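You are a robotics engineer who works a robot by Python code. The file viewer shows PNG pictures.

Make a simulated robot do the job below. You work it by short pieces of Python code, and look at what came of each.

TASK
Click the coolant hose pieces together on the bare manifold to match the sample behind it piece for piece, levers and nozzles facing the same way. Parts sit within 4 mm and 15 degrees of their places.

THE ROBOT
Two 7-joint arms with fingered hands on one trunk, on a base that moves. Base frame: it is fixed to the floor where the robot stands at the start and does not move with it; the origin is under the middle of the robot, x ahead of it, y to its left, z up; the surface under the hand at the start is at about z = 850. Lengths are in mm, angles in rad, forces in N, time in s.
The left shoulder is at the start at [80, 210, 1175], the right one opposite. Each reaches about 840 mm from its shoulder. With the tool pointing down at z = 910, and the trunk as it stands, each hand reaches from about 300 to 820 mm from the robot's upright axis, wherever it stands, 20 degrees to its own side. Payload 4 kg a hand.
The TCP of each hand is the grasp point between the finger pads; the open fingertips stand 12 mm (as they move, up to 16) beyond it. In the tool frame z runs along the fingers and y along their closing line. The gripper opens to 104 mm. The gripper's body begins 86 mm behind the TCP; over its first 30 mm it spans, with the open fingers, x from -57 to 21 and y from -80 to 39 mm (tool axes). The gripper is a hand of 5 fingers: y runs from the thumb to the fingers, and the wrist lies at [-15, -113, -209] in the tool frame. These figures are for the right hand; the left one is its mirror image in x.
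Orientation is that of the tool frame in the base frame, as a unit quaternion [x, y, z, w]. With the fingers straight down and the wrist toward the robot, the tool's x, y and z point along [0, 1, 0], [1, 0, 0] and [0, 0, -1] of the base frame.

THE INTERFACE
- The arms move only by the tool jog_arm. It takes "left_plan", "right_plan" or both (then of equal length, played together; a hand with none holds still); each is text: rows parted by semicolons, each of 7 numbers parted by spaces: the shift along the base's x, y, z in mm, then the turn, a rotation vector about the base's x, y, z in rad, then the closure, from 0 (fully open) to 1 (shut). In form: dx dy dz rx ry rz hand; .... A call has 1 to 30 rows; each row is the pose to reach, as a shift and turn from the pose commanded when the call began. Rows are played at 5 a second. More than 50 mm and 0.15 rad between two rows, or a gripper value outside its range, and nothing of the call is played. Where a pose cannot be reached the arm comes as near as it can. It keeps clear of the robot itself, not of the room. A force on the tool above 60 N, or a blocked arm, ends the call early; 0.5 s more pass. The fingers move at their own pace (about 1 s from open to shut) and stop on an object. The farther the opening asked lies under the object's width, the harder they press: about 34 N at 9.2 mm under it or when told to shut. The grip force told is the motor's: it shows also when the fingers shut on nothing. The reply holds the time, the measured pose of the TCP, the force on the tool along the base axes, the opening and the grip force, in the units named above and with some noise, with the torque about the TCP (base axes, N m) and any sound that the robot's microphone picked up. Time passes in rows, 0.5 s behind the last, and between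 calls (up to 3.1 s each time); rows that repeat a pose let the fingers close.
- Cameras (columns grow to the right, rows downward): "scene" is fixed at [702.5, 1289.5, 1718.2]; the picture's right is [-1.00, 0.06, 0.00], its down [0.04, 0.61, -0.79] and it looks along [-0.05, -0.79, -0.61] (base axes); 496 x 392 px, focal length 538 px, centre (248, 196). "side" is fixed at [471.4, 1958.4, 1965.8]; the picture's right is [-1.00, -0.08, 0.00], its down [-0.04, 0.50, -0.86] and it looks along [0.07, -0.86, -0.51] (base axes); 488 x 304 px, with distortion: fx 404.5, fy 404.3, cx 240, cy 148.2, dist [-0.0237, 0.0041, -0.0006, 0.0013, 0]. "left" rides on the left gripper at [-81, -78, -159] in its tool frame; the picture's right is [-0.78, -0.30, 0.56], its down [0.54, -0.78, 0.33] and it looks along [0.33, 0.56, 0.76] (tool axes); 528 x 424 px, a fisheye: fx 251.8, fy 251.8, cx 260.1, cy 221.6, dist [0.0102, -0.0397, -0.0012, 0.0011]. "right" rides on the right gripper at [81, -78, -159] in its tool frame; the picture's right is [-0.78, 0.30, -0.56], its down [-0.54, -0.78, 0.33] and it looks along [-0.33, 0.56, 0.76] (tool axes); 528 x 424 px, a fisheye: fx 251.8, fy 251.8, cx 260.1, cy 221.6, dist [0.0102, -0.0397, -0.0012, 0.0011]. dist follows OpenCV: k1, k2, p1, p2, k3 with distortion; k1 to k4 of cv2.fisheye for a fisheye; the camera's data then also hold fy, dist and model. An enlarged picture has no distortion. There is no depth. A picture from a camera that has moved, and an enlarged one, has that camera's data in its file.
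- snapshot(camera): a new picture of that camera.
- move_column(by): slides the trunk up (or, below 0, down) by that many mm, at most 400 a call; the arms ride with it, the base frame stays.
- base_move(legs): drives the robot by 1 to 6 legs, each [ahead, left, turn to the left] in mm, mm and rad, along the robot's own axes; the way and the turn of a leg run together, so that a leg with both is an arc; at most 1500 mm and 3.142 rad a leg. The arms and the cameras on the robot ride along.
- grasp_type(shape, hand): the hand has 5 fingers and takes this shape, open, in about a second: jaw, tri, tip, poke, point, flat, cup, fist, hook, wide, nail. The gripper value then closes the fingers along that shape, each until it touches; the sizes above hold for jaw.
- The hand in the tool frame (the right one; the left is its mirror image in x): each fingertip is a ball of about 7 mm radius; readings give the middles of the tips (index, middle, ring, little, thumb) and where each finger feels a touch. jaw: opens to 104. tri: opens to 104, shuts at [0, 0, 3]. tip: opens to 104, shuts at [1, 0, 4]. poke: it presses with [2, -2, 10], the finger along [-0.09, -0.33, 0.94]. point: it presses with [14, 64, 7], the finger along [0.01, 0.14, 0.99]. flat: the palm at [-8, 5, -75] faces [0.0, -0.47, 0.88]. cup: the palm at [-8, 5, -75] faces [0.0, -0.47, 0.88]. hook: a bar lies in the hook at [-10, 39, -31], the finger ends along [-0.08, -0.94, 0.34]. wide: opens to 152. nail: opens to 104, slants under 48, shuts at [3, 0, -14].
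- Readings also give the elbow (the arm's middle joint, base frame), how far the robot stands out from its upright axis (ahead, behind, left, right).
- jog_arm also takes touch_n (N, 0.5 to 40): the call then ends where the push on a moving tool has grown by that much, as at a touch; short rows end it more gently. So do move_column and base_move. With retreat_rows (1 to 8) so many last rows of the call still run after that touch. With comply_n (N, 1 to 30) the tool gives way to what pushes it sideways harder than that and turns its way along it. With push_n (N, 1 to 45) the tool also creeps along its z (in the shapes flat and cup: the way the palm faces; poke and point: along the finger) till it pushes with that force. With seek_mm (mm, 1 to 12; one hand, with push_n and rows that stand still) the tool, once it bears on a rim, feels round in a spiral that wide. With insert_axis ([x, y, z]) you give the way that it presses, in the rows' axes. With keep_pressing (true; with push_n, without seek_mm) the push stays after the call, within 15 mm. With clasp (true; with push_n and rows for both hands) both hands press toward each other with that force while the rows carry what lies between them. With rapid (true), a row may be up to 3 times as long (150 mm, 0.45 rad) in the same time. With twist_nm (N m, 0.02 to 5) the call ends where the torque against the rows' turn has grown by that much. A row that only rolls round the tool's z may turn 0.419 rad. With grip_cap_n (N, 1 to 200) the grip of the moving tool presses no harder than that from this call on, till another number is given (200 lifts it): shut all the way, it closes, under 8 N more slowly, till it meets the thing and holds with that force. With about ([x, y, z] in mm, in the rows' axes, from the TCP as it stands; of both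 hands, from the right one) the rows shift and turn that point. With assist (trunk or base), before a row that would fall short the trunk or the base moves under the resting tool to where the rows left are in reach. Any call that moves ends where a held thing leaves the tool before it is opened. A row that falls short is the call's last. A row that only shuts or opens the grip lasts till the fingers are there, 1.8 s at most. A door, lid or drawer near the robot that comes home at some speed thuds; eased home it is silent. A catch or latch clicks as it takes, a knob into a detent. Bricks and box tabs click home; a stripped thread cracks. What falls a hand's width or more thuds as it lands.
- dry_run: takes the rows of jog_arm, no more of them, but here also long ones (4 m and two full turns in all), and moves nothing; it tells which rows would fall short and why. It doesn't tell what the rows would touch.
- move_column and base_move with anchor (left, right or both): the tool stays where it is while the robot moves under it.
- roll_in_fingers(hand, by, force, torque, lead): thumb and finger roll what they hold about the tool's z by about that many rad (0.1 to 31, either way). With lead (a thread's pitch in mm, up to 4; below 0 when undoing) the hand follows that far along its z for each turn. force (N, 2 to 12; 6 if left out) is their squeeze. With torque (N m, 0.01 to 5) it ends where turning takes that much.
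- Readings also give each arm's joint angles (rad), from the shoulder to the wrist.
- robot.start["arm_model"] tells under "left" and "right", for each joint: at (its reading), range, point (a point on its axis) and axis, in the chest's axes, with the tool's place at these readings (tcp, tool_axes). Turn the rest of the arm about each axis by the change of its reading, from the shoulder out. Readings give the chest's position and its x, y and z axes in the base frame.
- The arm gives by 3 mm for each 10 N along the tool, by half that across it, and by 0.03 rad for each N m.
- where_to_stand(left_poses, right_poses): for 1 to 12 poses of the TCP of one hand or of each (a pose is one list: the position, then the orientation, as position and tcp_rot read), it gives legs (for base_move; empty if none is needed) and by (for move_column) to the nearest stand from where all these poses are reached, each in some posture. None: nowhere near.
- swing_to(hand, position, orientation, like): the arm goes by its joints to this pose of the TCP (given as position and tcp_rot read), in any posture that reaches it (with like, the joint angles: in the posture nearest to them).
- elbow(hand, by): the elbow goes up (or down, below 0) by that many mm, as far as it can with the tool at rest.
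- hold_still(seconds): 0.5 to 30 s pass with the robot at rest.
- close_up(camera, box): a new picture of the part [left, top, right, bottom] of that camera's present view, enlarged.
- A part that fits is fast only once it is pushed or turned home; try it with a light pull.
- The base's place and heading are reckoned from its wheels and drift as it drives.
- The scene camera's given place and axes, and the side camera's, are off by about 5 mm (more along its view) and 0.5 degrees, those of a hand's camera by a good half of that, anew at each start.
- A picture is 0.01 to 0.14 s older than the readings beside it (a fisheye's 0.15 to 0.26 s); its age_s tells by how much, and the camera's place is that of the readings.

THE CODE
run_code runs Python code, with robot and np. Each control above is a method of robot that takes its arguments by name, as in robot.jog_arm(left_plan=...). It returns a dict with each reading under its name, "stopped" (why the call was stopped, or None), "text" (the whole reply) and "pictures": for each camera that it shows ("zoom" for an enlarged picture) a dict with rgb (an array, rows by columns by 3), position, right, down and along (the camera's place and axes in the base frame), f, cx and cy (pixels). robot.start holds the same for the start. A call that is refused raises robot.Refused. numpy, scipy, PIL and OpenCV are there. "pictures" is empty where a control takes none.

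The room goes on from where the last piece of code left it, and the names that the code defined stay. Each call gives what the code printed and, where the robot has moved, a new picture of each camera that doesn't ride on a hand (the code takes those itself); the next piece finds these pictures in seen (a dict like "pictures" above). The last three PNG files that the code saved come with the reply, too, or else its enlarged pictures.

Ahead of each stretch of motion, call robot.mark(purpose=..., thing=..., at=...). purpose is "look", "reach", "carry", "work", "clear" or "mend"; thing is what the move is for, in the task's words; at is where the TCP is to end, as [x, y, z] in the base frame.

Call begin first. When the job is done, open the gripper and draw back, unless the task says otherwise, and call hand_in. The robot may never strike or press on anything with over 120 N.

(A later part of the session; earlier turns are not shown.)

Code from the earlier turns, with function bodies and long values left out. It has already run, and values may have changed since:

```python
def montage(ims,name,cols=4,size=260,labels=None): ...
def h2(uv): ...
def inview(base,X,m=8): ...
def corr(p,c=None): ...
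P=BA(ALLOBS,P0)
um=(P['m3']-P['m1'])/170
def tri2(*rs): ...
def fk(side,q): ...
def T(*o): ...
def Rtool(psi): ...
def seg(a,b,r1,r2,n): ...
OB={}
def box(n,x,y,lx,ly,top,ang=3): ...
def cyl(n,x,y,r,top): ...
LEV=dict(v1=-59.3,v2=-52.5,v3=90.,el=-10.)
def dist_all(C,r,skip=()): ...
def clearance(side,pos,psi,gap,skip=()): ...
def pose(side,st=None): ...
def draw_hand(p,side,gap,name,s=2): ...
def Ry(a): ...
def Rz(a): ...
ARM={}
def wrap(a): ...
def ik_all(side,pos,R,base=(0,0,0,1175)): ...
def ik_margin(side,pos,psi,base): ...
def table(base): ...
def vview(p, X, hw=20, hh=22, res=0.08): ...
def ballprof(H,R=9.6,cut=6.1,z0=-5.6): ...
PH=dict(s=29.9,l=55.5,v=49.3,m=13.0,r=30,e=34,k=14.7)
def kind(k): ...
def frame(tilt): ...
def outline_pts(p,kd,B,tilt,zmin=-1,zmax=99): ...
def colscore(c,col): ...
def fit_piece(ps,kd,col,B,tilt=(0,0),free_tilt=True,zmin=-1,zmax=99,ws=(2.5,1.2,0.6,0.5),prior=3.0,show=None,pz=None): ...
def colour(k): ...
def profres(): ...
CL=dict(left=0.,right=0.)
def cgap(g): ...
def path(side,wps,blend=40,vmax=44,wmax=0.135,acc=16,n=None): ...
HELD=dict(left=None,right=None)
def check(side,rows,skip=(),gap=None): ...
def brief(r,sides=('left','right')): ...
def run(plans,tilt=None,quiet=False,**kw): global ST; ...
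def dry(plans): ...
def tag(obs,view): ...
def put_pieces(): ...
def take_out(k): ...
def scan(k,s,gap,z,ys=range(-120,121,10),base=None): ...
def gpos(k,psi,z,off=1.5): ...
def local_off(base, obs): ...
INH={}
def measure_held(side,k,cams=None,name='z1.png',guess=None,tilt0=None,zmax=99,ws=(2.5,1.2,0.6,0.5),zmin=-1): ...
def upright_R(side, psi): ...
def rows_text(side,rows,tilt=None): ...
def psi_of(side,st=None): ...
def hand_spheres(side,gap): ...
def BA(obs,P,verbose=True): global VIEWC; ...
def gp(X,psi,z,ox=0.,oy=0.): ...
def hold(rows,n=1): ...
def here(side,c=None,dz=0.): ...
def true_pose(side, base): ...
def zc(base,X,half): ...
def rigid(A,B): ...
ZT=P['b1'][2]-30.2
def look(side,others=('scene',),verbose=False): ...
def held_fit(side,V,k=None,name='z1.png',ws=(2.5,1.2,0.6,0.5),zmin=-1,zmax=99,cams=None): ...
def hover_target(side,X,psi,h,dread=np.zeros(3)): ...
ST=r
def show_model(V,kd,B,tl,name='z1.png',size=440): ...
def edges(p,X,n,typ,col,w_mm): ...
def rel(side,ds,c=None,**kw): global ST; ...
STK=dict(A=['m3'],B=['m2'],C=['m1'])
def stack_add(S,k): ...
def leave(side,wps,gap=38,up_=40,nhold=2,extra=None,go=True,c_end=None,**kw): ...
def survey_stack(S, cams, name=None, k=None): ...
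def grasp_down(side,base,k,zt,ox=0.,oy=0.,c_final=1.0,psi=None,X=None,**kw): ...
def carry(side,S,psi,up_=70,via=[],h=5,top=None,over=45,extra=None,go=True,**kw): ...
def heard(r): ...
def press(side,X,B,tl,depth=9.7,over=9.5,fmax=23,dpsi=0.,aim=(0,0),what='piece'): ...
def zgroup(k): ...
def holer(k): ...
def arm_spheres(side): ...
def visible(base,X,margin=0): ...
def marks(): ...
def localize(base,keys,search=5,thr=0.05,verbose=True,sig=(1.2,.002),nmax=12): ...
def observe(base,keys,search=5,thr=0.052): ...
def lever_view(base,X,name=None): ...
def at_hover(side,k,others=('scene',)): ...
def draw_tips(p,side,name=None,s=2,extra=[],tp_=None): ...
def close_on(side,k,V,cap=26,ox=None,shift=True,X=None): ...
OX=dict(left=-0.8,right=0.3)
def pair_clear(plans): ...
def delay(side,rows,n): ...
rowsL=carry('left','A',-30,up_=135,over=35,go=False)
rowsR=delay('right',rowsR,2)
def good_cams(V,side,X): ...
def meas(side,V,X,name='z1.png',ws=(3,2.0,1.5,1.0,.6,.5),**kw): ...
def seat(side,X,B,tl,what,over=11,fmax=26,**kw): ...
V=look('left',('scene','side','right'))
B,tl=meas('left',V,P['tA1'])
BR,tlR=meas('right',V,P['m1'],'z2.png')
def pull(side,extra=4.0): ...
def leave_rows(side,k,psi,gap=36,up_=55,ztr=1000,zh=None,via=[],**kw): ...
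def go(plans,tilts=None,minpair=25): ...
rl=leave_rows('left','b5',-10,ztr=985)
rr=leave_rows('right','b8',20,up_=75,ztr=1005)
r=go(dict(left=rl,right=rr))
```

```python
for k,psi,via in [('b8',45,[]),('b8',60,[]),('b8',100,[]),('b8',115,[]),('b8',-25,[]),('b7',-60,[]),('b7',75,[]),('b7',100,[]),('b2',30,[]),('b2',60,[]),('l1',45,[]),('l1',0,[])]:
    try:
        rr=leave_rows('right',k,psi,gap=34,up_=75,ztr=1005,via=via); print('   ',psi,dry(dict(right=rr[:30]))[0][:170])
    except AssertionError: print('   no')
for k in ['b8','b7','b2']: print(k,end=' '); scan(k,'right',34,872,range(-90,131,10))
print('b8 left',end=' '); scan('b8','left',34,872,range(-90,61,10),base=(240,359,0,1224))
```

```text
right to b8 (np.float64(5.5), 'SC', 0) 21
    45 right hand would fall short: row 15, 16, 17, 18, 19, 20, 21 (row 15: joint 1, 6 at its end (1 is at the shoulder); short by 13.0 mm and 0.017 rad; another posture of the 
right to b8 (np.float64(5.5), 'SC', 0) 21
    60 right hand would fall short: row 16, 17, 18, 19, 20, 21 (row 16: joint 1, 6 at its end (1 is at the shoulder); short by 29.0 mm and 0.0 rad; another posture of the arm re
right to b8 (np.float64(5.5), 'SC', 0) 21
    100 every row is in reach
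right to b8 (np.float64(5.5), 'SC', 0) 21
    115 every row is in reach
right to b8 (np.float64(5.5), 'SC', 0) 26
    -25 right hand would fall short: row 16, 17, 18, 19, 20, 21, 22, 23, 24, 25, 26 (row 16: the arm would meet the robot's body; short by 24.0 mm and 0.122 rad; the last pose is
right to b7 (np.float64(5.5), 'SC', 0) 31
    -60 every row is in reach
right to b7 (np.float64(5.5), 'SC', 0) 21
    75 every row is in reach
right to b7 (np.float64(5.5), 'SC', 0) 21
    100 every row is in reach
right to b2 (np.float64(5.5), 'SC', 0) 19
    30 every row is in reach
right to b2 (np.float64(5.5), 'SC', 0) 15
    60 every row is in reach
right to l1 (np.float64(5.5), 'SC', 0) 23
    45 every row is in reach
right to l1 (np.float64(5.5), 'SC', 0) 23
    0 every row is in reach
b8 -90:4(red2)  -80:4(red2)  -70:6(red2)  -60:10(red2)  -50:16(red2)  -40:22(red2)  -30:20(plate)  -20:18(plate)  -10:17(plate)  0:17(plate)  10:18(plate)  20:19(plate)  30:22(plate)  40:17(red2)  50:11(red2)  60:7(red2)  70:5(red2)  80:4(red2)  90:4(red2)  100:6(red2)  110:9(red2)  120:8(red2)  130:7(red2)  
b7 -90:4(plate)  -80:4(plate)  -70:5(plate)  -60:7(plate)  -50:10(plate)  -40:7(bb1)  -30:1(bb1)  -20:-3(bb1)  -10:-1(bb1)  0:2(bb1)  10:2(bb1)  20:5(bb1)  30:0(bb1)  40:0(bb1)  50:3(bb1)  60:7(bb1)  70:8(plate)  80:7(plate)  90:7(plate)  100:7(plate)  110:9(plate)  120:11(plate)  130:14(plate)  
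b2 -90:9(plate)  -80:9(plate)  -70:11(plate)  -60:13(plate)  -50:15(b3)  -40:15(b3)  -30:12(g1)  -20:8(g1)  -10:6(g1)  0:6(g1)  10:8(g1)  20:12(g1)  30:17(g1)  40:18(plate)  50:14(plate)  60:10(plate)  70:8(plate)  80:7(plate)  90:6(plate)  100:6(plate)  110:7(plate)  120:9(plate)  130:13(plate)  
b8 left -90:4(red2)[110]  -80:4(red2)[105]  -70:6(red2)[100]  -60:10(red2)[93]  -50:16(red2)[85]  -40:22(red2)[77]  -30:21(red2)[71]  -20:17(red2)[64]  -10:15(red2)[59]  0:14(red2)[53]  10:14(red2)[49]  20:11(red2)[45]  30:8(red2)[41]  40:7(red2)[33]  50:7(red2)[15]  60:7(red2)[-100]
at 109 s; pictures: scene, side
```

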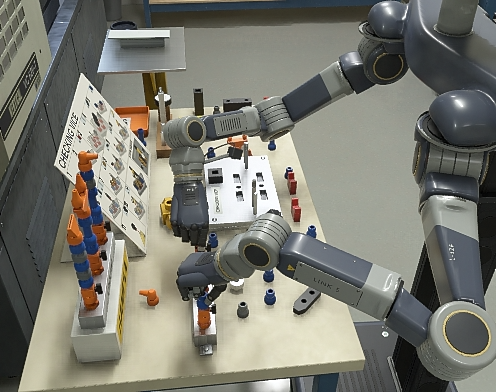

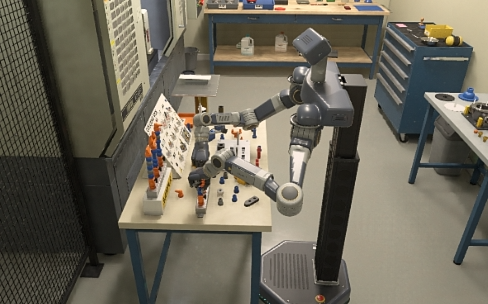

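```python
rl=leave_rows('left','b5',-10,ztr=985); rr=leave_rows('right','b2',40,up_=60,ztr=985)
robot.mark(purpose='reach',thing='blue segments',at=list(gp(P['b5'],-10,872)))
r=go(dict(left=rl,right=rr))
V=look('left',('scene','side','right'),True)
def where(side,k,V):
    tt,RT=true_pose(side,V[side]); sn=[c for c in V if any(o[1]==k for o in V[c].get('obs',[]))]
    if not sn and observe(V[side],[k],search=2): sn=[side]
    if not sn and observe(V['scene'],[k],search=2): sn=['scene']
    print(side,'true-read',tt-pose(side)[0],k,'in tool',RT.T@(P[k]-tt),'seen by',sn); return sn
where('left','b5',V); where('right','b2',V)
for S,k in (('A','b1'),('C','v3')): survey_stack(S,[b for b in V.values() if visible(corr(b),P[STK[S][-1]])],'z%s.png'%S,k)
```

```text
left to b5 (np.float64(5.1), 'SA', 0) 14
right to b2 (np.float64(5.5), 'SC', 0) 17
pair 81.1 ['every row is in reach']
t 114.1 stopped None ["left joints allow a turn about the tool's z of: [0.698, -0.698]", "right joints allow a turn about the tool's z of: [1.396, -3.142]"]
  left [600.3, 530.6, 910.6] psi -10.1 lean [-0.16  0.01] F [0.2, 0.6, -0.2] T [-0.05, -0.01, -0.01] gap 35.1 grip 0.0 elbow [358.6, 835.6, 1082.6] q [ 1.34  1.07 -1.99  2.33  0.41 -1.25  0.96]
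  right [718.8, 350.2, 910.8] psi 39.7 lean [-0.26 -0.01] F [-0.2, 0.0, -1.2] T [-0.02, 0.0, 0.01] gap 36.6 grip 0.0 elbow [465.7, 66.8, 974.1] q [ 0.41  0.64 -1.04  1.74  0.52 -1.37  0.11]
loc left [ 0.96  0.3  -0.21  0.82 -1.22  0.11] {'b4': 0.02, 'b5': 0.03, 'b3': 0.02, 'g1': 0.03, 'tC1': 0.08, 'tB1': 0.05, 'tA2': 0.03, 'b2': 0.02}
loc right [ 0.22  0.31 -0.91 -0.26  0.16  0.17] {'tC1': 0.01, 'b3': 0.03, 'b4': 0.04, 'tB1': 0.01, 'b5': 0.01, 'g2': 0.02}
left true-read [-0.97 -0.6  -0.64] b5 in tool [ 1.98  2.26 29.4 ] seen by ['left', 'right']
right true-read [-0.51 -0.4   0.71] b2 in tool [ 1.23  2.35 30.95] seen by ['left']
stack A tA2 top off axis [ 0.02 -0.08] z 970.53 expected 970.48 lean [ 0.17 -0.43] [(82, 161), (157, 162), (131, 161)]
stack C tC1 top off axis [-0.05  0.02] z 950.07 expected 949.98 lean [-0.01 -0.04] [(120, 156), (124, 156), (97, 155), (117, 164)]
at 114 s; pictures: scene, side, zA.png, zC.png
```

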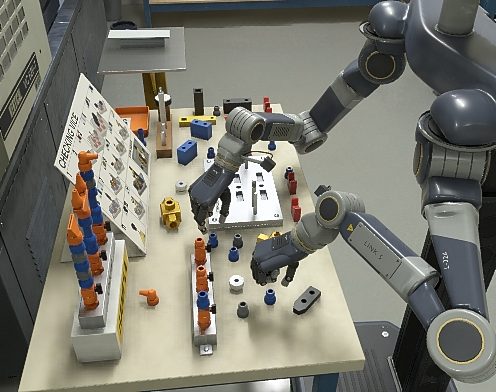

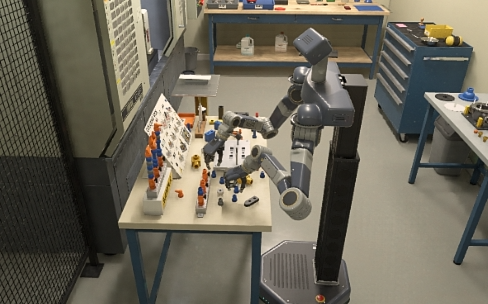

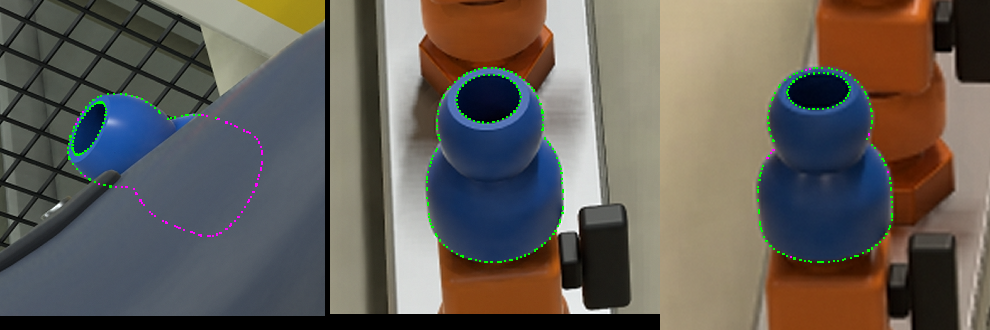

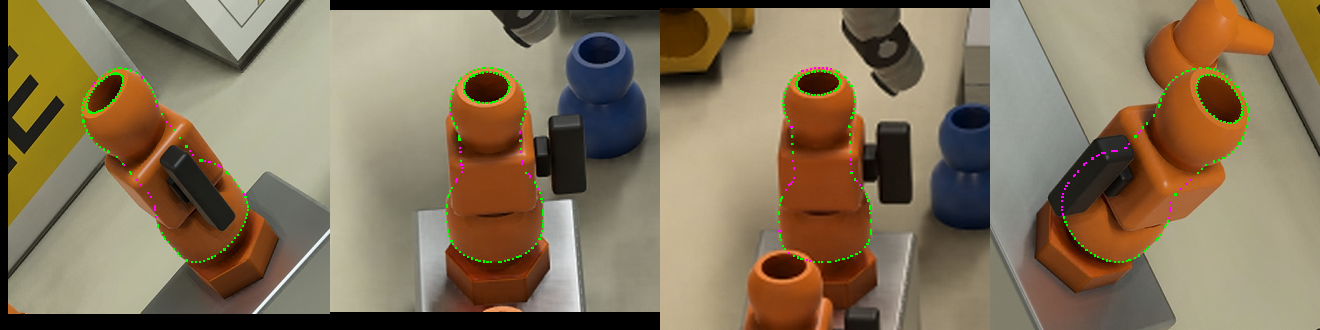

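```python
BASE=(239.7,359.1,0.,1224.1)
def arm_clear(side,rows):
    q=np.array(ST[side+'_joint angles']); worst=(999,''); E=np.array(ST[side+'_elbow'])
    for r_ in rows:
        R=Rtool(r_[3]); o,d=ik_all(side,r_[:3],R,BASE)
        if o is None: return ('unreachable',)
        Q,m,Es,_=o; c=((Q-q)**2).sum(1)+10*np.maximum(0.05-m.min(1),0); i=c.argmin()
        # refine between swivel samples
        j=(i+1)%72 if c[(i+1)%72]<c[i-1] else i-1; dq=Q[j]-Q[i]; f=np.clip((q-Q[i])@dq/(dq@dq),0,1) if dq@dq<1 else 0
        q=Q[i]+f*dq; E=Es[i]+f*(Es[j]-Es[i]); S=np.array(seg(r_[:3]+R@ARM[side]['w'],E,48,52,10)+[np.r_[E,62]])
        dd=dist_all(S[:,:3],S[:,3]); n=min(dd,key=dd.get)
        if dd[n]<worst[0]: worst=(round(dd[n]),n)
    return worst,E.round()
def down_rows(side,V,k,zt,X=None,minclear=2,psi=None):
    X=P[k] if X is None else X; tt,RT=true_pose(side,V[side]); t,R=pose(side); ps=psi_of(side) if psi is None else np.radians(psi)
    off=(tt-t)*0.7; d=np.r_[X[:2],zt]-Rtool(ps)@[OX[side],0,0]-(t+off)
    rows=path(side,[(t+[d[0],d[1],d[2]*0.45],np.degrees(ps),None,10),(t+d,np.degrees(ps),None)],vmax=20,acc=9)
    ck=check(side,rows,skip=(k,)); print(side,'down',ck[0],arm_clear(side,rows)); assert ck[0][0]>minclear
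    return hold(rows,2)
rl=down_rows('left',V,'b5',871); rr=down_rows('right',V,'b2',871)
if arm_clear('right',rr)[0][0]>20:
    r=go(dict(left=rl,right=rr)); V=look('left',('scene','right'),True); where('left','b5',V); where('right','b2',V)
    montage([draw_tips(zc(V[s],true_pose(s,V[s])[0],36),s,tp_=true_pose(s,V[s])) for s in ('left','right')],'z1.png',cols=2,size=600)
```

```text
left down (np.float64(15.7), 'clamp1', 4) ((169, 'clamp1'), array([ 347.,  829., 1077.]))
right down (np.float64(16.8), 'plate', 4) ((39, 'b8'), array([448.,  70., 966.]))
pair 90.3 ['every row is in reach']
t 115.8 stopped None ["left joints allow a turn about the tool's z of: [0.698, -1.047]", "right joints allow a turn about the tool's z of: [1.571, -2.967]"]
  left [603.5, 533.6, 871.4] psi -10.1 lean [-0.16  0.01] F [0.1, 0.1, 0.3] T [-0.03, 0.02, -0.01] gap 35.1 grip 0.0 elbow [344.8, 828.0, 1076.1] q [ 1.4   1.02 -2.13  2.24  0.29 -1.13  0.96]
  right [719.7, 353.4, 868.9] psi 39.8 lean [-0.06  0.15] F [0.4, 0.2, 0.3] T [0.0, 0.03, 0.02] gap 36.6 grip 0.0 elbow [444.8, 72.7, 964.6] q [ 0.43  0.55 -1.08  1.67  0.47 -1.26  0.06]
loc left [ 0.3   0.4  -0.45  0.14 -1.76 -1.98] {'b4': 0.02, 'b5': 0.03, 'b3': 0.03, 'g1': 0.05, 'tC1': 0.13, 'tB1': 0.07, 'b2': 0.01}
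loc right [-0.38  1.   -1.04  0.7   0.22  0.55] {'g1': 0.06, 'b3': 0.04, 'tC1': 0.09, 'b4': 0.06, 'xwn': 0.26, 'b5': 0.03, 'tB1': 0.06}
left true-read [-0.81 -0.22 -0.12] b5 in tool [-1.96 -0.39 -9.28] seen by ['left', 'right']
right true-read [-1.26 -0.97  0.21] b2 in tool [ -0.83   0.64 -11.46] seen by ['left']
at 116 s; pictures: scene, side, z1.png
```

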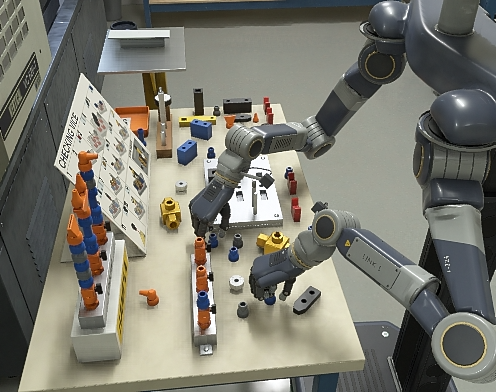

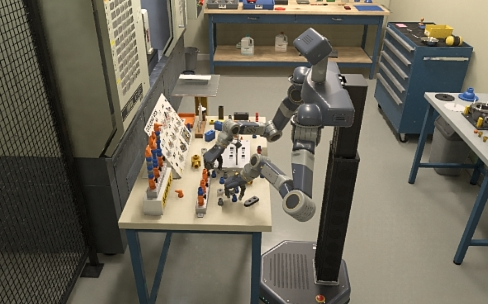

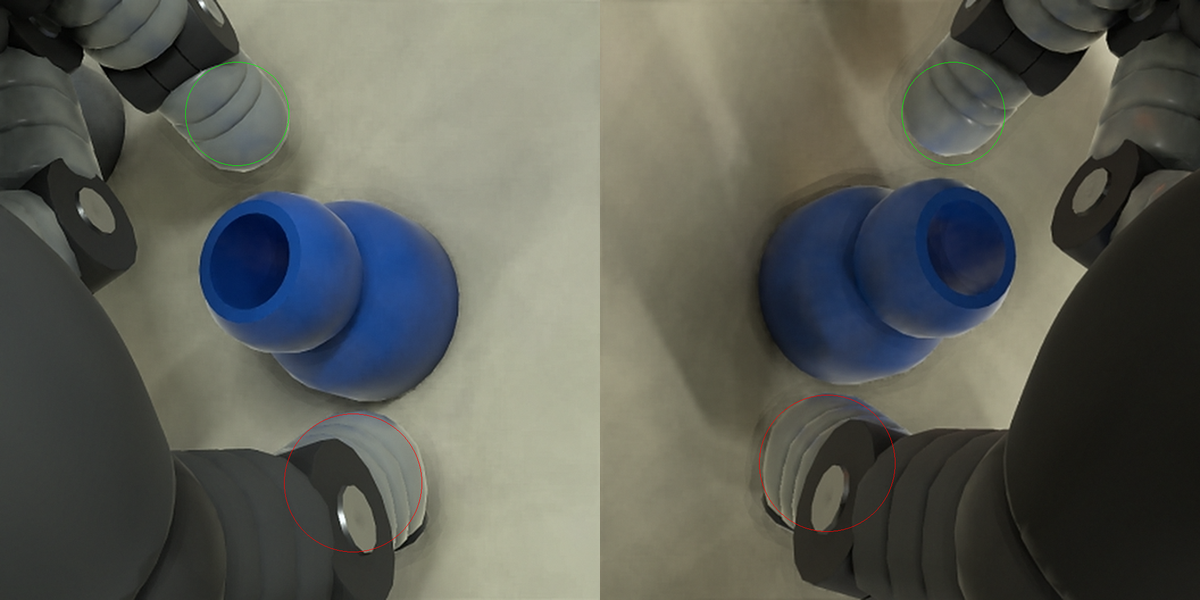

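```python
OX=dict(left=-0.4,right=0.0)
def close_on(side,k,V,zt=870.8,cap=26,X=None):
    X=P[k] if X is None else X; tt,RT=true_pose(side,V[side]); t,R=pose(side); e=RT.T@(X-tt); ox=OX[side]
    d=RT@np.array([e[0]-ox if abs(e[0]-ox)>0.7 else 0,e[1]*0.7 if abs(e[1])>1.5 else 0,0]); d[2]=zt-tt[2] if abs(zt-tt[2])>1.2 else 0
    ds=[d,d] if np.linalg.norm(d)>0 else [d]; cs=[CL[side],1.0] if len(ds)==2 else [1.0]
    r=rel(side,ds,cs,grip_cap_n=cap); print('  shift',d,np.array(r[side+'_fingertips'])[[0,4]].tolist(),r.get(side+'_touch'))
    tc=r.get(side+'_touch'); assert tc and tc[0] and tc[4] and r[side+'_finger_gap']>8,'no grip'
    INH[side]=(np.array([ox,0.5,tt[2]+d[2]-ZT-0.7]),np.array([0,0.03,-1.])); take_out(k); HELD[side]=(k,INH[side][0][2],13); return r
def carry_rows(side,S,psi,zlift,via=[],h=6,top=None,over=30,**kw):
    X=P[STK[S][-1]] if top is None else top; tcp,tl=hover_target(side,X,psi,h); t,R=pose(side)
    rows=hold(path(side,[(np.r_[t[:2],zlift],None,None,40)]+via+[(tcp+[0,0,over],psi,None,22),(tcp,psi,None)],acc=14,**kw),3)
    ck=check(side,rows); print(side,'carry',ck,arm_clear(side,rows),len(rows)); assert ck[0][0]>2 and ck[1][0]>1.5
    robot.mark(purpose='carry',thing=NAME(HELD[side][0])+' onto the '+dict(A='left',B='middle',C='right')[S]+' hose',at=[float(v) for v in tcp-[0,0,h+9.7]])
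    return rows,np.r_[tl,max(len(rows)-6,1)]
def NAME(k): return {'b':'blue segment','g':'grey segment','l':'long blue piece','v':'valve','r':'round nozzle','f':'flat nozzle','e':'angled nozzle','Y':'Y piece'}[k[0]]
def other(s): return 'right' if s=='left' else 'left'
def place(side,S,auto=True,maxoff=4.5,maxlean=8,**kw):
    global V,B,tl
    X=P[STK[S][-1]]; V=look(side,('scene','side',other(side))); B,tl=meas(side,V,X)
    if auto and np.linalg.norm((B-X)[:2])<maxoff and np.degrees(np.linalg.norm(tl))<maxlean and 2<(B-X)[2]<11:
        ok=seat(side,X,B,tl,NAME(HELD[side][0]),**kw)
        V=look(side,('scene','side',other(side))); B,tl=meas(side,V,X,name='z2.png'); ok=ok and abs((B-X)[2]+9.7)<0.7
        if ok: stack_add(S,HELD[side][0]); HELD[side]=None
        print('SEATED' if ok else 'NOT SEATED'); return ok
    print('not pressed'); return False
close_on('right','b2',V)
rr,tr=carry_rows('right','C',40,1000); go(dict(right=rr),dict(right=tr)); ok=place('right','C')
```

```text
t 117.7 | None | [] [721.1, 352.4, 870.8] F [0.1, -0.3, -0.3] None gap 10.8 11.6
  shift [ 0.53 -0.63  1.69] [[1.9, 9.7, 3.5], [-0.9, -14.9, 2.0]] [[-0.1, 7.7, 3.7], None, None, None, [-1.5, -8.0, 1.5]]
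right carry ((np.float64(15.5), 'SC_', 11), (np.float64(5.0), 'SC_', 11)) ((39, 'b8'), array([ 551.,  123., 1038.])) 12
pair 91.4 ['every row is in reach']
t 120.2 stopped None ["right joints allow a turn about the tool's z of: [2.443, -2.094]"]
  right [744.9, 441.6, 976.2] psi 39.8 lean [-1.   -1.05] F [1.1, 0.1, -0.3] T [0.01, -0.02, 0.04] gap 11.4 grip 11.9 elbow [548.7, 120.3, 1033.1] q [ 0.07  0.92 -0.94  1.55  0.58 -1.41  0.33]
held b2 bottom [742.86 441.02 956.17] lean [ 5.13 -5.2 ] in tool [ 0.33 -0.82 20.93] [-7.11  1.98] [(118, 165), (116, 165), (88, 163), (61, 148)] true-read [-1.55 -0.67  0.92]
['right', 'scene', 'side', 'left'] offset [-3.46 -0.88  6.19]
press None | heard: snap | pos [745.8, 445.5, 959.6] home z 960.2 F [-3.6, -1.0, 17.4] gap 9.3 26.5 [[-0.6, 9.4, 9.7], None, None, None, [-0.7, -9.7, 4.6]]
t 123.9 | None | [] [745.8, 445.1, 960.2] F [-1.7, 0.3, -7.7] [-2.73, 0.42, -5.36] gap 8.7 26.2
pull: rose 0.6, force -5.4 HOLDS
held b2 bottom [746.36 442.09 940.39] lean [ 0.45 -0.25] in tool [-0.99 -1.74 19.73] [-7.56  1.98] [(116, 165), (100, 164), (100, 161), (72, 153)] true-read [-0.77  0.34 -0.31]
['right', 'scene', 'side', 'left'] offset [ 0.04  0.19 -9.59]
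SEATED
at 124 s; pictures: scene, side, z1.png, z2.png
```

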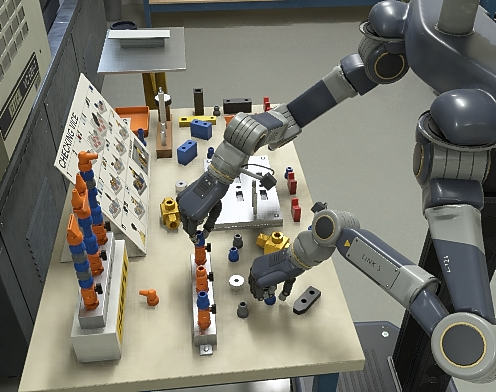

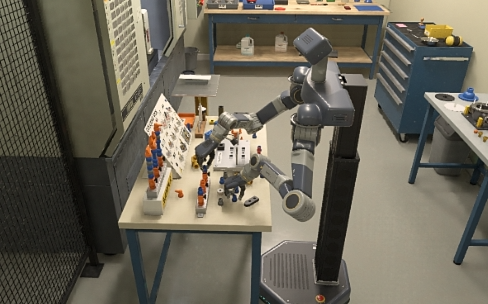

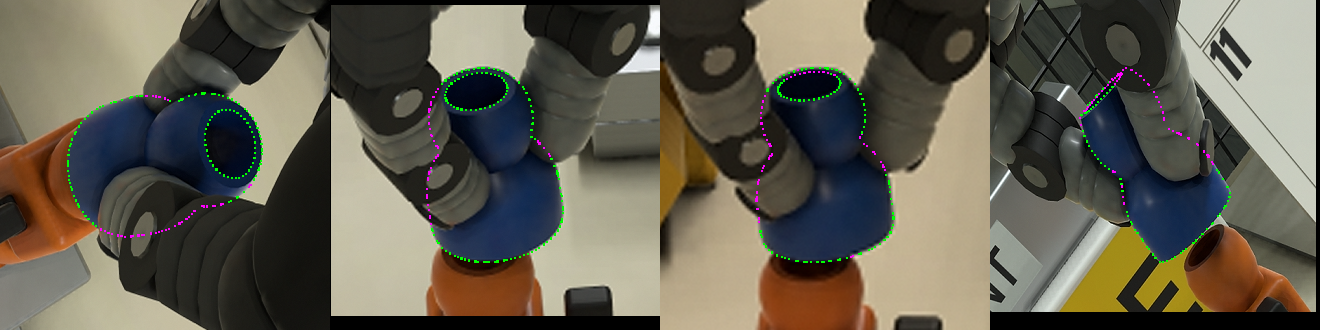

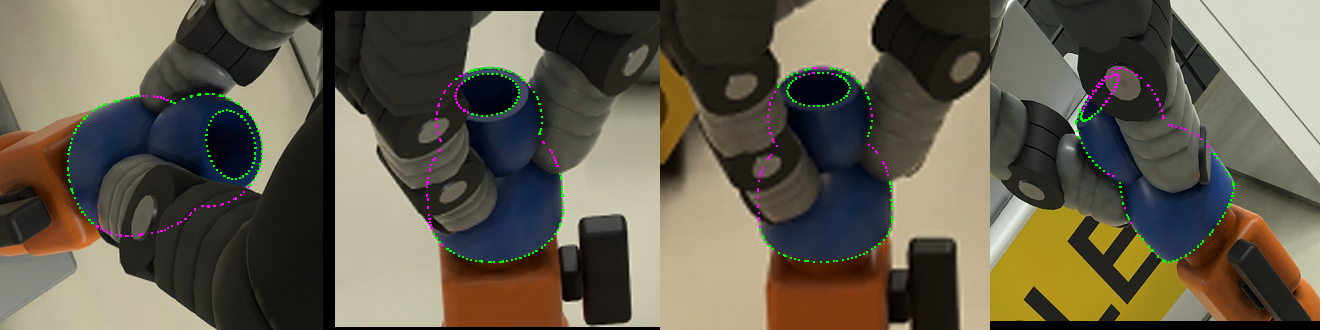

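```python
V=look('left',()); close_on('left','b5',V)
rr=leave_rows('right','l1',10,gap=36,up_=55,ztr=1005,zh=932); print(arm_clear('right',rr))
rl,tl_=carry_rows('left','B',-10,1000); rl=delay('left',rl,3)
go(dict(left=rl,right=rr),dict(left=tl_)); ok=place('left','B')
```

```text
t 126.5 | None | [] [604.0, 531.1, 870.4] F [-0.2, 0.3, 0.1] None gap 10.4 26.2
  shift [-0.29 -1.6   0.  ] [[-1.0, 10.5, 4.3], [0.4, -13.4, 1.5]] [[-1.2, 7.3, 4.3], None, None, None, [0.2, -8.9, 1.6]]
right to l1 (np.float64(5.1), 'SC', 0) 22
((49, 'st1'), array([288.,  74., 935.]))
left carry ((np.float64(15.4), 'SB_', 9), (np.float64(5.0), 'SB_', 12)) ((175, 'clamp1'), array([ 471.,  809., 1129.])) 13
pair 100.1 ['every row is in reach']
t 132.6 stopped None ["left joints allow a turn about the tool's z of: [3.491, -2.269]", "right joints allow a turn about the tool's z of: [1.745, -3.142]"]
  left [740.6, 526.5, 977.0] psi -10.1 lean [-1.6  0.3] F [1.0, 0.0, 0.0] T [-0.01, 0.0, -0.02] gap 10.3 grip 26.1 elbow [465.7, 808.1, 1116.8] q [ 0.95  1.2  -1.48  1.93  0.79 -1.28  0.78]
  right [542.2, -55.9, 934.7] psi 10.0 lean [-0.31 -0.19] F [-0.2, -0.1, -0.1] T [0.0, -0.04, 0.0] gap 36.6 grip 0.1 elbow [293.8, 79.6, 934.7] q [ 1.72  0.3  -0.66  2.05  0.84 -1.88 -0.78]
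held b5 bottom [738.89 526.75 956.65] lean [ 1.56 -0.17] in tool [ 0.4  -1.95 19.86] [0.17 3.11] [(130, 165), (71, 163), (108, 161)] true-read [-0.4  -0.41 -0.45]
['left', 'scene', 'side'] offset [-3.17 -0.07  6.7 ]
press None | heard: snap | pos [743.6, 527.2, 959.3] home z 960.6 F [-2.0, 0.1, 19.0] gap 10.5 25.8 [[-0.6, 8.8, 3.6], None, None, None, [-0.2, -8.9, 3.4]]
t 136.0 | None | [] [743.8, 527.7, 960.7] F [0.0, -0.4, -2.9] [-0.89, -2.04, -3.6] gap 9.9 26.0
pull: rose 1.4, force -3.6 HOLDS
held b5 bottom [741.97 526.82 940.34] lean [0.35 0.25] in tool [-1.61 -2.02 18.86] [0.34 3.4 ] [(129, 166), (67, 163), (111, 161)] true-read [-0.56  0.52 -1.42]
['left', 'scene', 'side'] offset [-0.08 -0.   -9.62]
SEATED
at 136 s; pictures: scene, side, z1.png, z2.png
```

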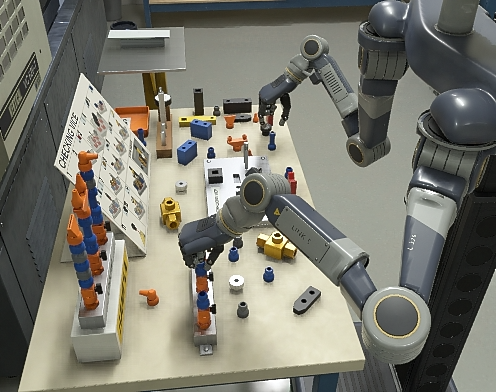

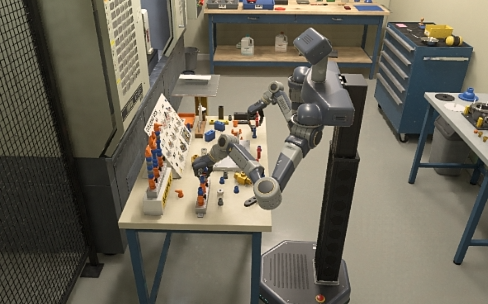

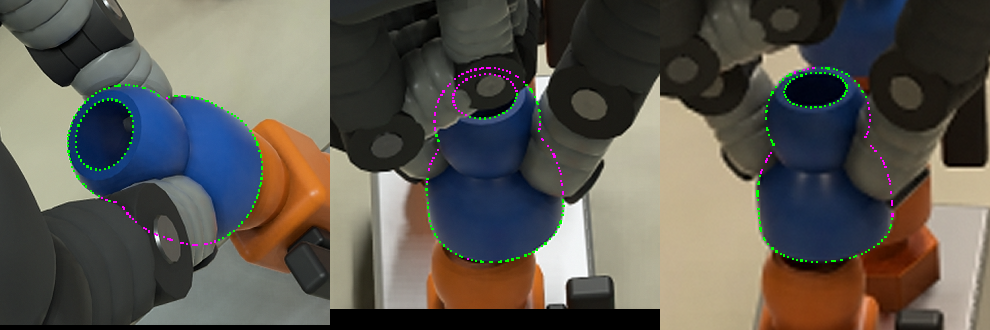

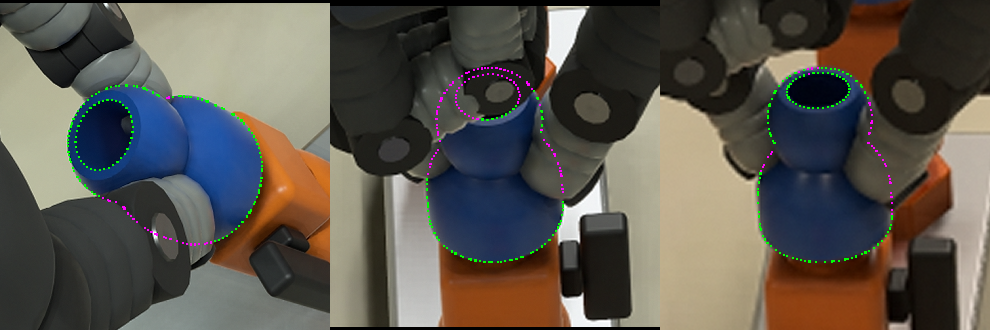

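```python
def pull(side,extra=4.4):
    Fz=max(ST[side+'_wrist_force'][2],0); z0=ST[side+'_position'][2]; a=(0.49 if side=='left' else 0.52)*Fz
    r=rel(side,[(0,0,z) for z in (a*.5,a,a+extra*.55,a+extra,a+extra,a+extra)]); F=r[side+'_mean force'][2]
    if 'pop' not in heard(r) and -4.2<F<-0.9:
        e=min(2.8,(F+5.6)*0.6); r=rel(side,[(0,0,e)]*3); F=r[side+'_mean force'][2]
    dz=r[side+'_position'][2]-z0; ok='pop' not in heard(r) and F<-3.5; print('pull: rose %.1f, force %.1f'%(dz,F),'HOLDS' if ok else 'NOT SURE'); return ok
r=rel('left',[(0,0,1.1)]*3); assert r['left_mean force'][2]<-3.5 and 'pop' not in heard(r)
del OB['sstack']; smid=np.array([942.0,536.9])
for n,o in (('sA',85),('sB',0),('sC',-85)):
    c=smid+um[:2]*o; cyl(n,c[0],c[1],13,1184); cyl(n+'l',c[0]-19,c[1]-1,7,1013)
LEV['el']=-12.; put_pieces()
scan('el','left',34,872.5,range(45,86,5),base=BASE)
rl=leave_rows('left','el',63,gap=36,up_=60,ztr=1010,zh=925); print(arm_clear('left',rl))
t,R=pose('left'); dd=np.r_[gp(P['el'],63,872.5),np.radians(63),CL['left']]; print(arm_clear('left',np.vstack([rl,dd])))
V=look('right',('scene',),True); where('right','l1',V)
rr=down_rows('right',V,'l1',888.5); print(pair_clear(dict(left=rl,right=rr)),dry(dict(left=rl,right=rr)))
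```

```text
t 136.7 | None | [] [743.9, 527.7, 960.8] F [-0.7, -1.2, -7.4] [-0.61, -0.9, -6.81] gap 9.8 26.4
45:13(ped)[100]  50:15(ped)[100]  55:17(ped)[98]  60:20(ped)[96]  65:22(ped)[87]  70:25(ped)[78]  75:16(sC)[68]  80:6(sC)[58]  85:-5(sC)[49]  
left to el (np.float64(5.1), 'SB', 0) 20
((105, 'sC'), array([ 587.,  656., 1127.]))
((65, 'SC_'), array([ 581.,  649., 1105.]))
loc right [ 0.87  1.37 -1.5  -1.35  1.32  2.02] {'l1': 0.05, 'b8': 0.07, 'r2': 0.02, 'Ya': 0.01, 'xph2': 0.11, 'xph1': 0.1, 'r1': 0.07, 'b7': 0.08, 'xbb1b': 0.42, 'xbb1a': 0.32, 'xbr1': 0.2, 'l2': 0.1}
right true-read [-1.34 -0.89  1.12] l1 in tool [ 0.25  0.5  30.54] seen by ['right']
right down (np.float64(29.5), 'Y', 4) ((139, 'b8'), array([299., 118., 926.]))
440.1 ['every row is in reach']
at 137 s; pictures: scene, side, 1111_zoom.png, 1112_zoom.png, 1113_zoom.png
```

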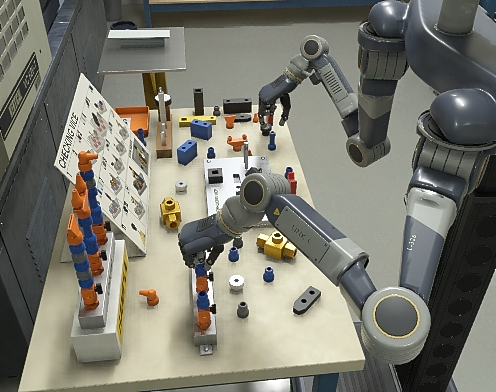

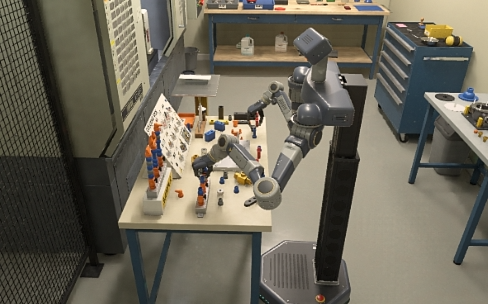

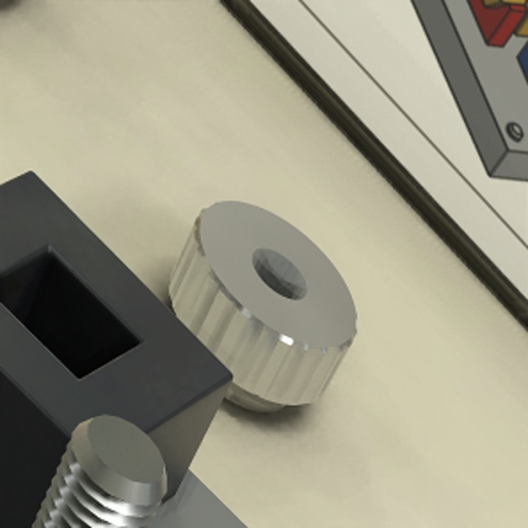

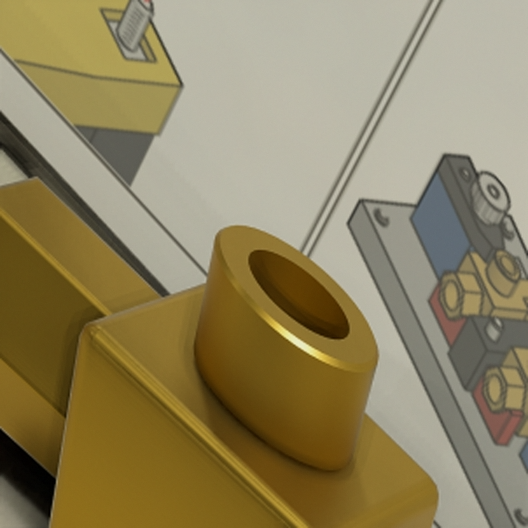

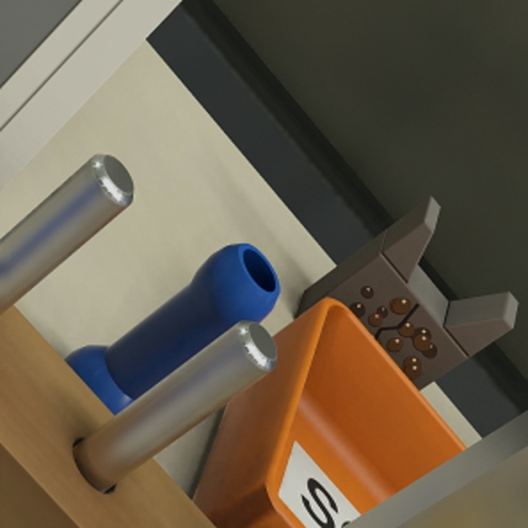

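```python
robot.mark(purpose='reach',thing='angled nozzle and long blue piece',at=list(gp(P['el'],63,872.5)))
r=go(dict(left=rl,right=rr))
V=look('left',('scene','side','right'),True); where('right','l1',V)
def table_fit(k,V,cams,name=None,**kw):
    kd=kind(k); B0=np.r_[P[k][:2],ZT]; sh=[]
    ps=[zc(V[c],B0+[0,0,PH[kd]/2],PH[kd]/2+16) for c in cams]; B2,tl,q=fit_piece(ps,kd,colour(k),B0,free_tilt=False,show=sh,pz=0.05,**kw); print(k,'fit',B2,B2-B0,q)
    if name: montage(sh,name,cols=len(sh),size=330)
    return B2
Be=table_fit('el',V,['left','scene','side'],'z1.png'); P['el'][:2]=Be[:2]
_=lever_view(V['left'],np.r_[Be[:2],875],'z2.png')
draw_tips(zc(V['right'],true_pose('right',V['right'])[0],40),'right','z3.png',s=1,tp_=true_pose('right',V['right']));
```

```text
pair 440.1 ['every row is in reach']
t 142.0 stopped None ["left joints allow a turn about the tool's z of: [3.142, -0.873]", "right joints allow a turn about the tool's z of: [1.92, -3.142]"]
  left [847.4, 518.8, 926.1] psi 62.8 lean [ 0.03 -0.36] F [0.2, 0.1, 1.0] T [0.01, 0.0, 0.01] gap 33.3 grip 0.1 elbow [586.5, 658.1, 1127.3] q [ 0.24  1.25 -1.38  1.09  0.57 -1.79  1.85]
  right [543.1, -57.5, 887.3] psi 10.0 lean [-0.1   0.24] F [0.2, 0.6, 0.5] T [0.02, -0.04, -0.02] gap 36.6 grip 0.1 elbow [307.0, 125.3, 926.2] q [ 1.57  0.14 -0.48  1.98  0.7  -1.8  -0.99]
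loc left [0. 0. 0. 0. 0. 0.] {}
loc right [-0.46  1.39  0.07 -0.31  1.16  0.21] {'b8': 0.02, 'r2': 0.03, 'xph2': 0.08, 'Ya': 0.04, 'xph1': 0.11, 'b7': 0.19, 'xbb1b': 0.29, 'xbb1a': 0.14, 'xbb2a': 0.15}


right true-read [-1.13 -0.42 -0.88] l1 in tool [  2.37  -0.19 -19.67] seen by []
el fit [847.17 519.73 849.65] [ 0.26 -1.08 -0.68] [(32, 125), (91, 122), (95, 117)]
at 142 s; pictures: scene, side, z1.png, z2.png, z3.png
```

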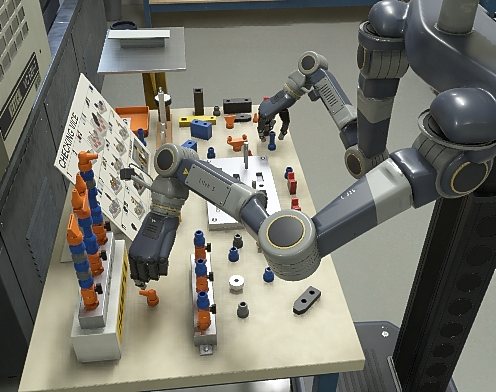

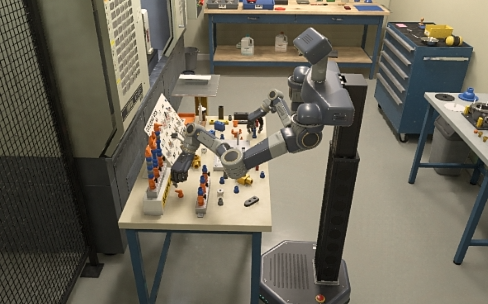

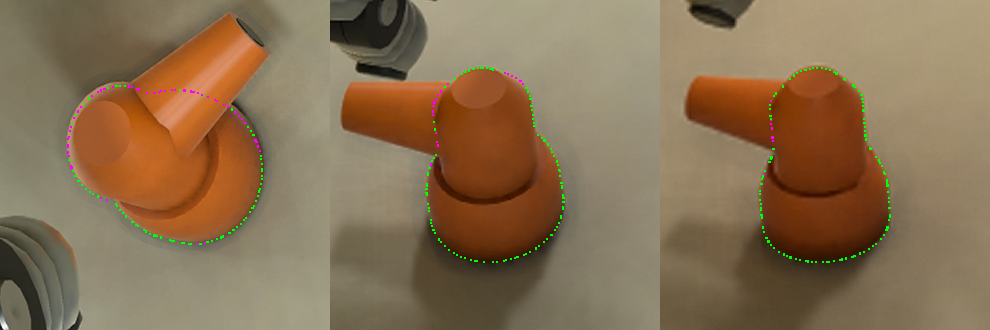

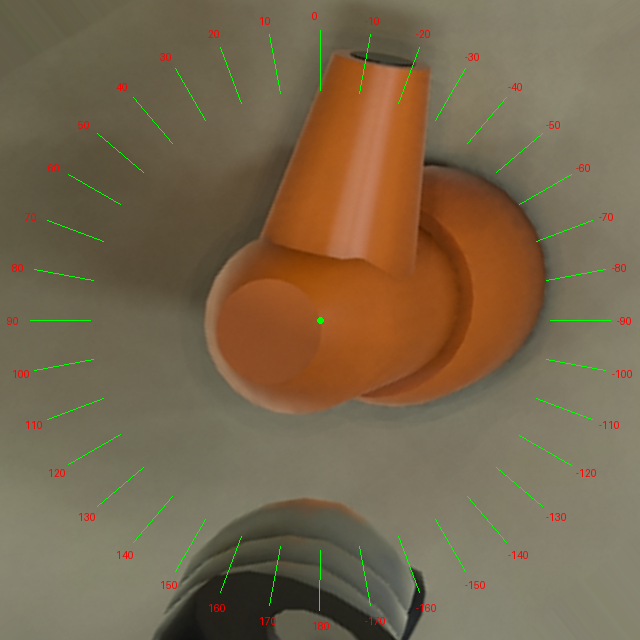

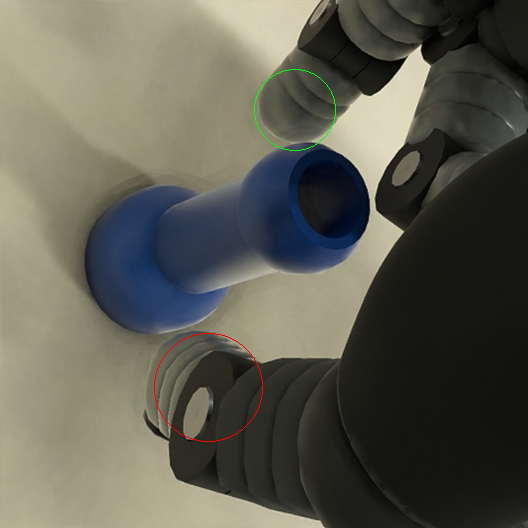

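```python
Xl=table_fit('el',V,['left']); Xl=np.r_[Xl[:2],P['el'][2]]
rl=down_rows('left',V,'el',872.5,X=Xl); r=go(dict(left=rl))
close_on('right','l1',V,zt=888.5,cap=30)
V=look('left',('scene','side'),True)
Xl=table_fit('el',V,['left'],'z1.png'); Xl=np.r_[Xl[:2],P['el'][2]]; tt,RT=true_pose('left',V['left']); print('in tool',RT.T@(Xl-tt))
montage([draw_tips(zc(V[c],tt,40),'left',tp_=(tt,RT)) for c in ('left','scene')],'z2.png',cols=2,size=600)
```

```text
el fit [847.81 519.35 850.33] [ 0.64 -0.39  0.  ] [(66, 125)]
left down (np.float64(20.5), 'ped', 4) ((65, 'SC_'), array([ 581.,  647., 1104.]))
pair 461.3 ['every row is in reach']
t 143.5 stopped None ["left joints allow a turn about the tool's z of: [2.967, -0.873]"]
  left [845.5, 520.7, 872.7] psi 62.8 lean [-0.08  0.14] F [-0.9, 0.2, 0.1] T [0.01, 0.01, 0.01] gap 33.3 grip 0.0 elbow [581.5, 653.3, 1101.2] q [ 0.23  1.15 -1.41  1.03  0.52 -1.68  1.87]
t 145.6 | None | [] [541.6, -55.0, 887.9] F [0.6, -0.6, -0.1] None gap 9.6 13.6
  shift [-0.41  2.34  1.98] [[1.1, 9.0, 3.1], [-1.7, -12.8, 2.1]] [[-0.6, 5.5, 2.5], None, None, None, [-3.2, -7.9, 2.4]]
loc left [0. 0. 0. 0. 0. 0.] {}
el fit [847.96 520.73 850.33] [0.79 1.   0.  ] [(76, 125)]
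in tool [ -2.07   1.18 -11.48]
at 146 s; pictures: scene, side, z1.png, z2.png
```

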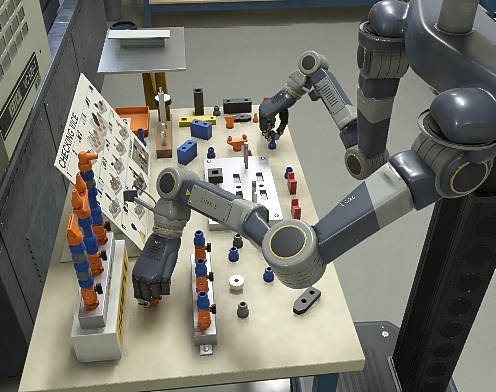

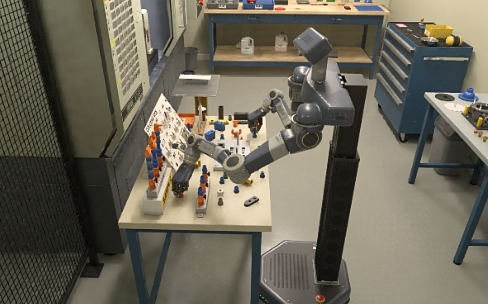

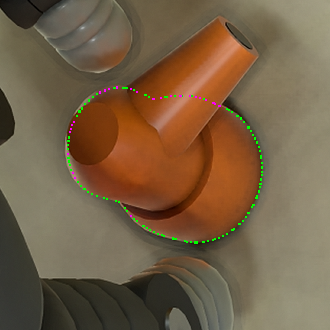

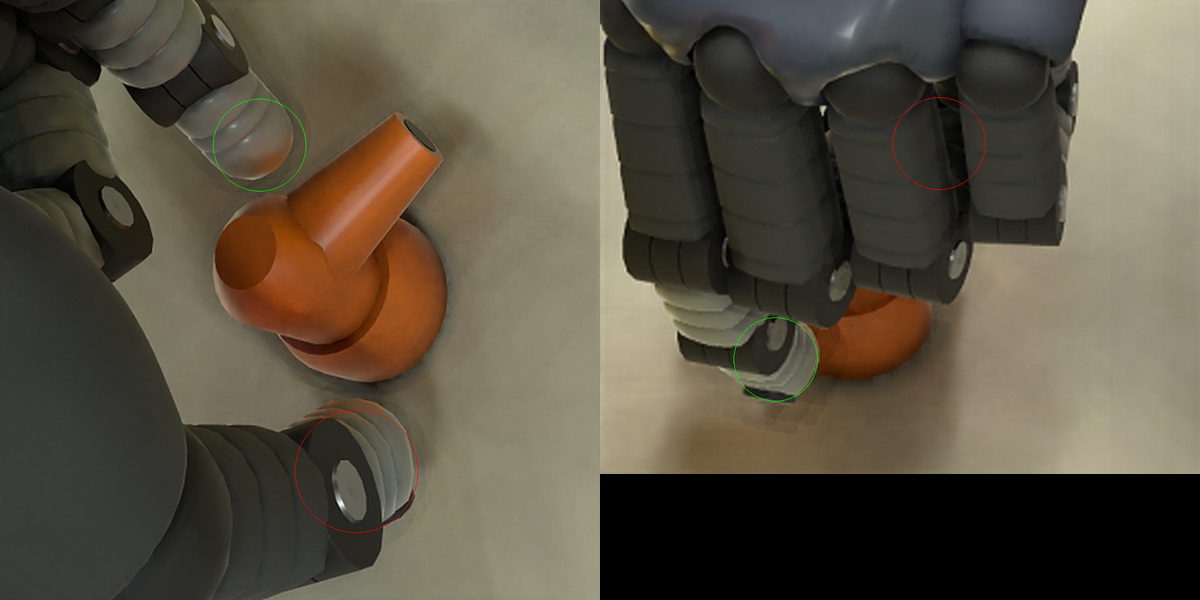

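```python
OX['right']=0.8
close_on('left','el',V,zt=872.5,cap=26,X=Xl)
V=look('left',('right','scene'))
montage([draw_tips(zc(V[s],true_pose(s,V[s])[0],40),s,tp_=true_pose(s,V[s])) for s in ('left','right')],'z1.png',cols=2,size=600)
print(ST['right_touch'],ST['right_grasp_force'])
_=held_fit('right',V,name='z2.png',cams=['right','scene'],ws=(3,2,1.2,.6,.5))
```

```text
t 147.3 | None | [] [847.6, 519.4, 873.7] F [0.0, 0.3, 0.3] None gap 9.2 25.7
  shift [ 1.48 -0.76  0.  ] [[-1.1, 10.6, 4.3], [3.1, -14.7, 2.0]] [[0.4, 7.0, 3.7], None, None, None, [1.8, -11.2, 1.4]]
[[-0.6, 4.6, 2.9], None, None, None, [-1.6, -8.6, 3.3]] 13.2
held l1 bottom [539.38 -56.96 851.51] lean [ 2.56 -1.24] in tool [-1.31 -0.67 36.31] [-1.93  2.38] [(105, 158), (75, 156)] true-read [-1.87 -0.4  -0.18]
at 147 s; pictures: scene, side, z1.png, z2.png
```

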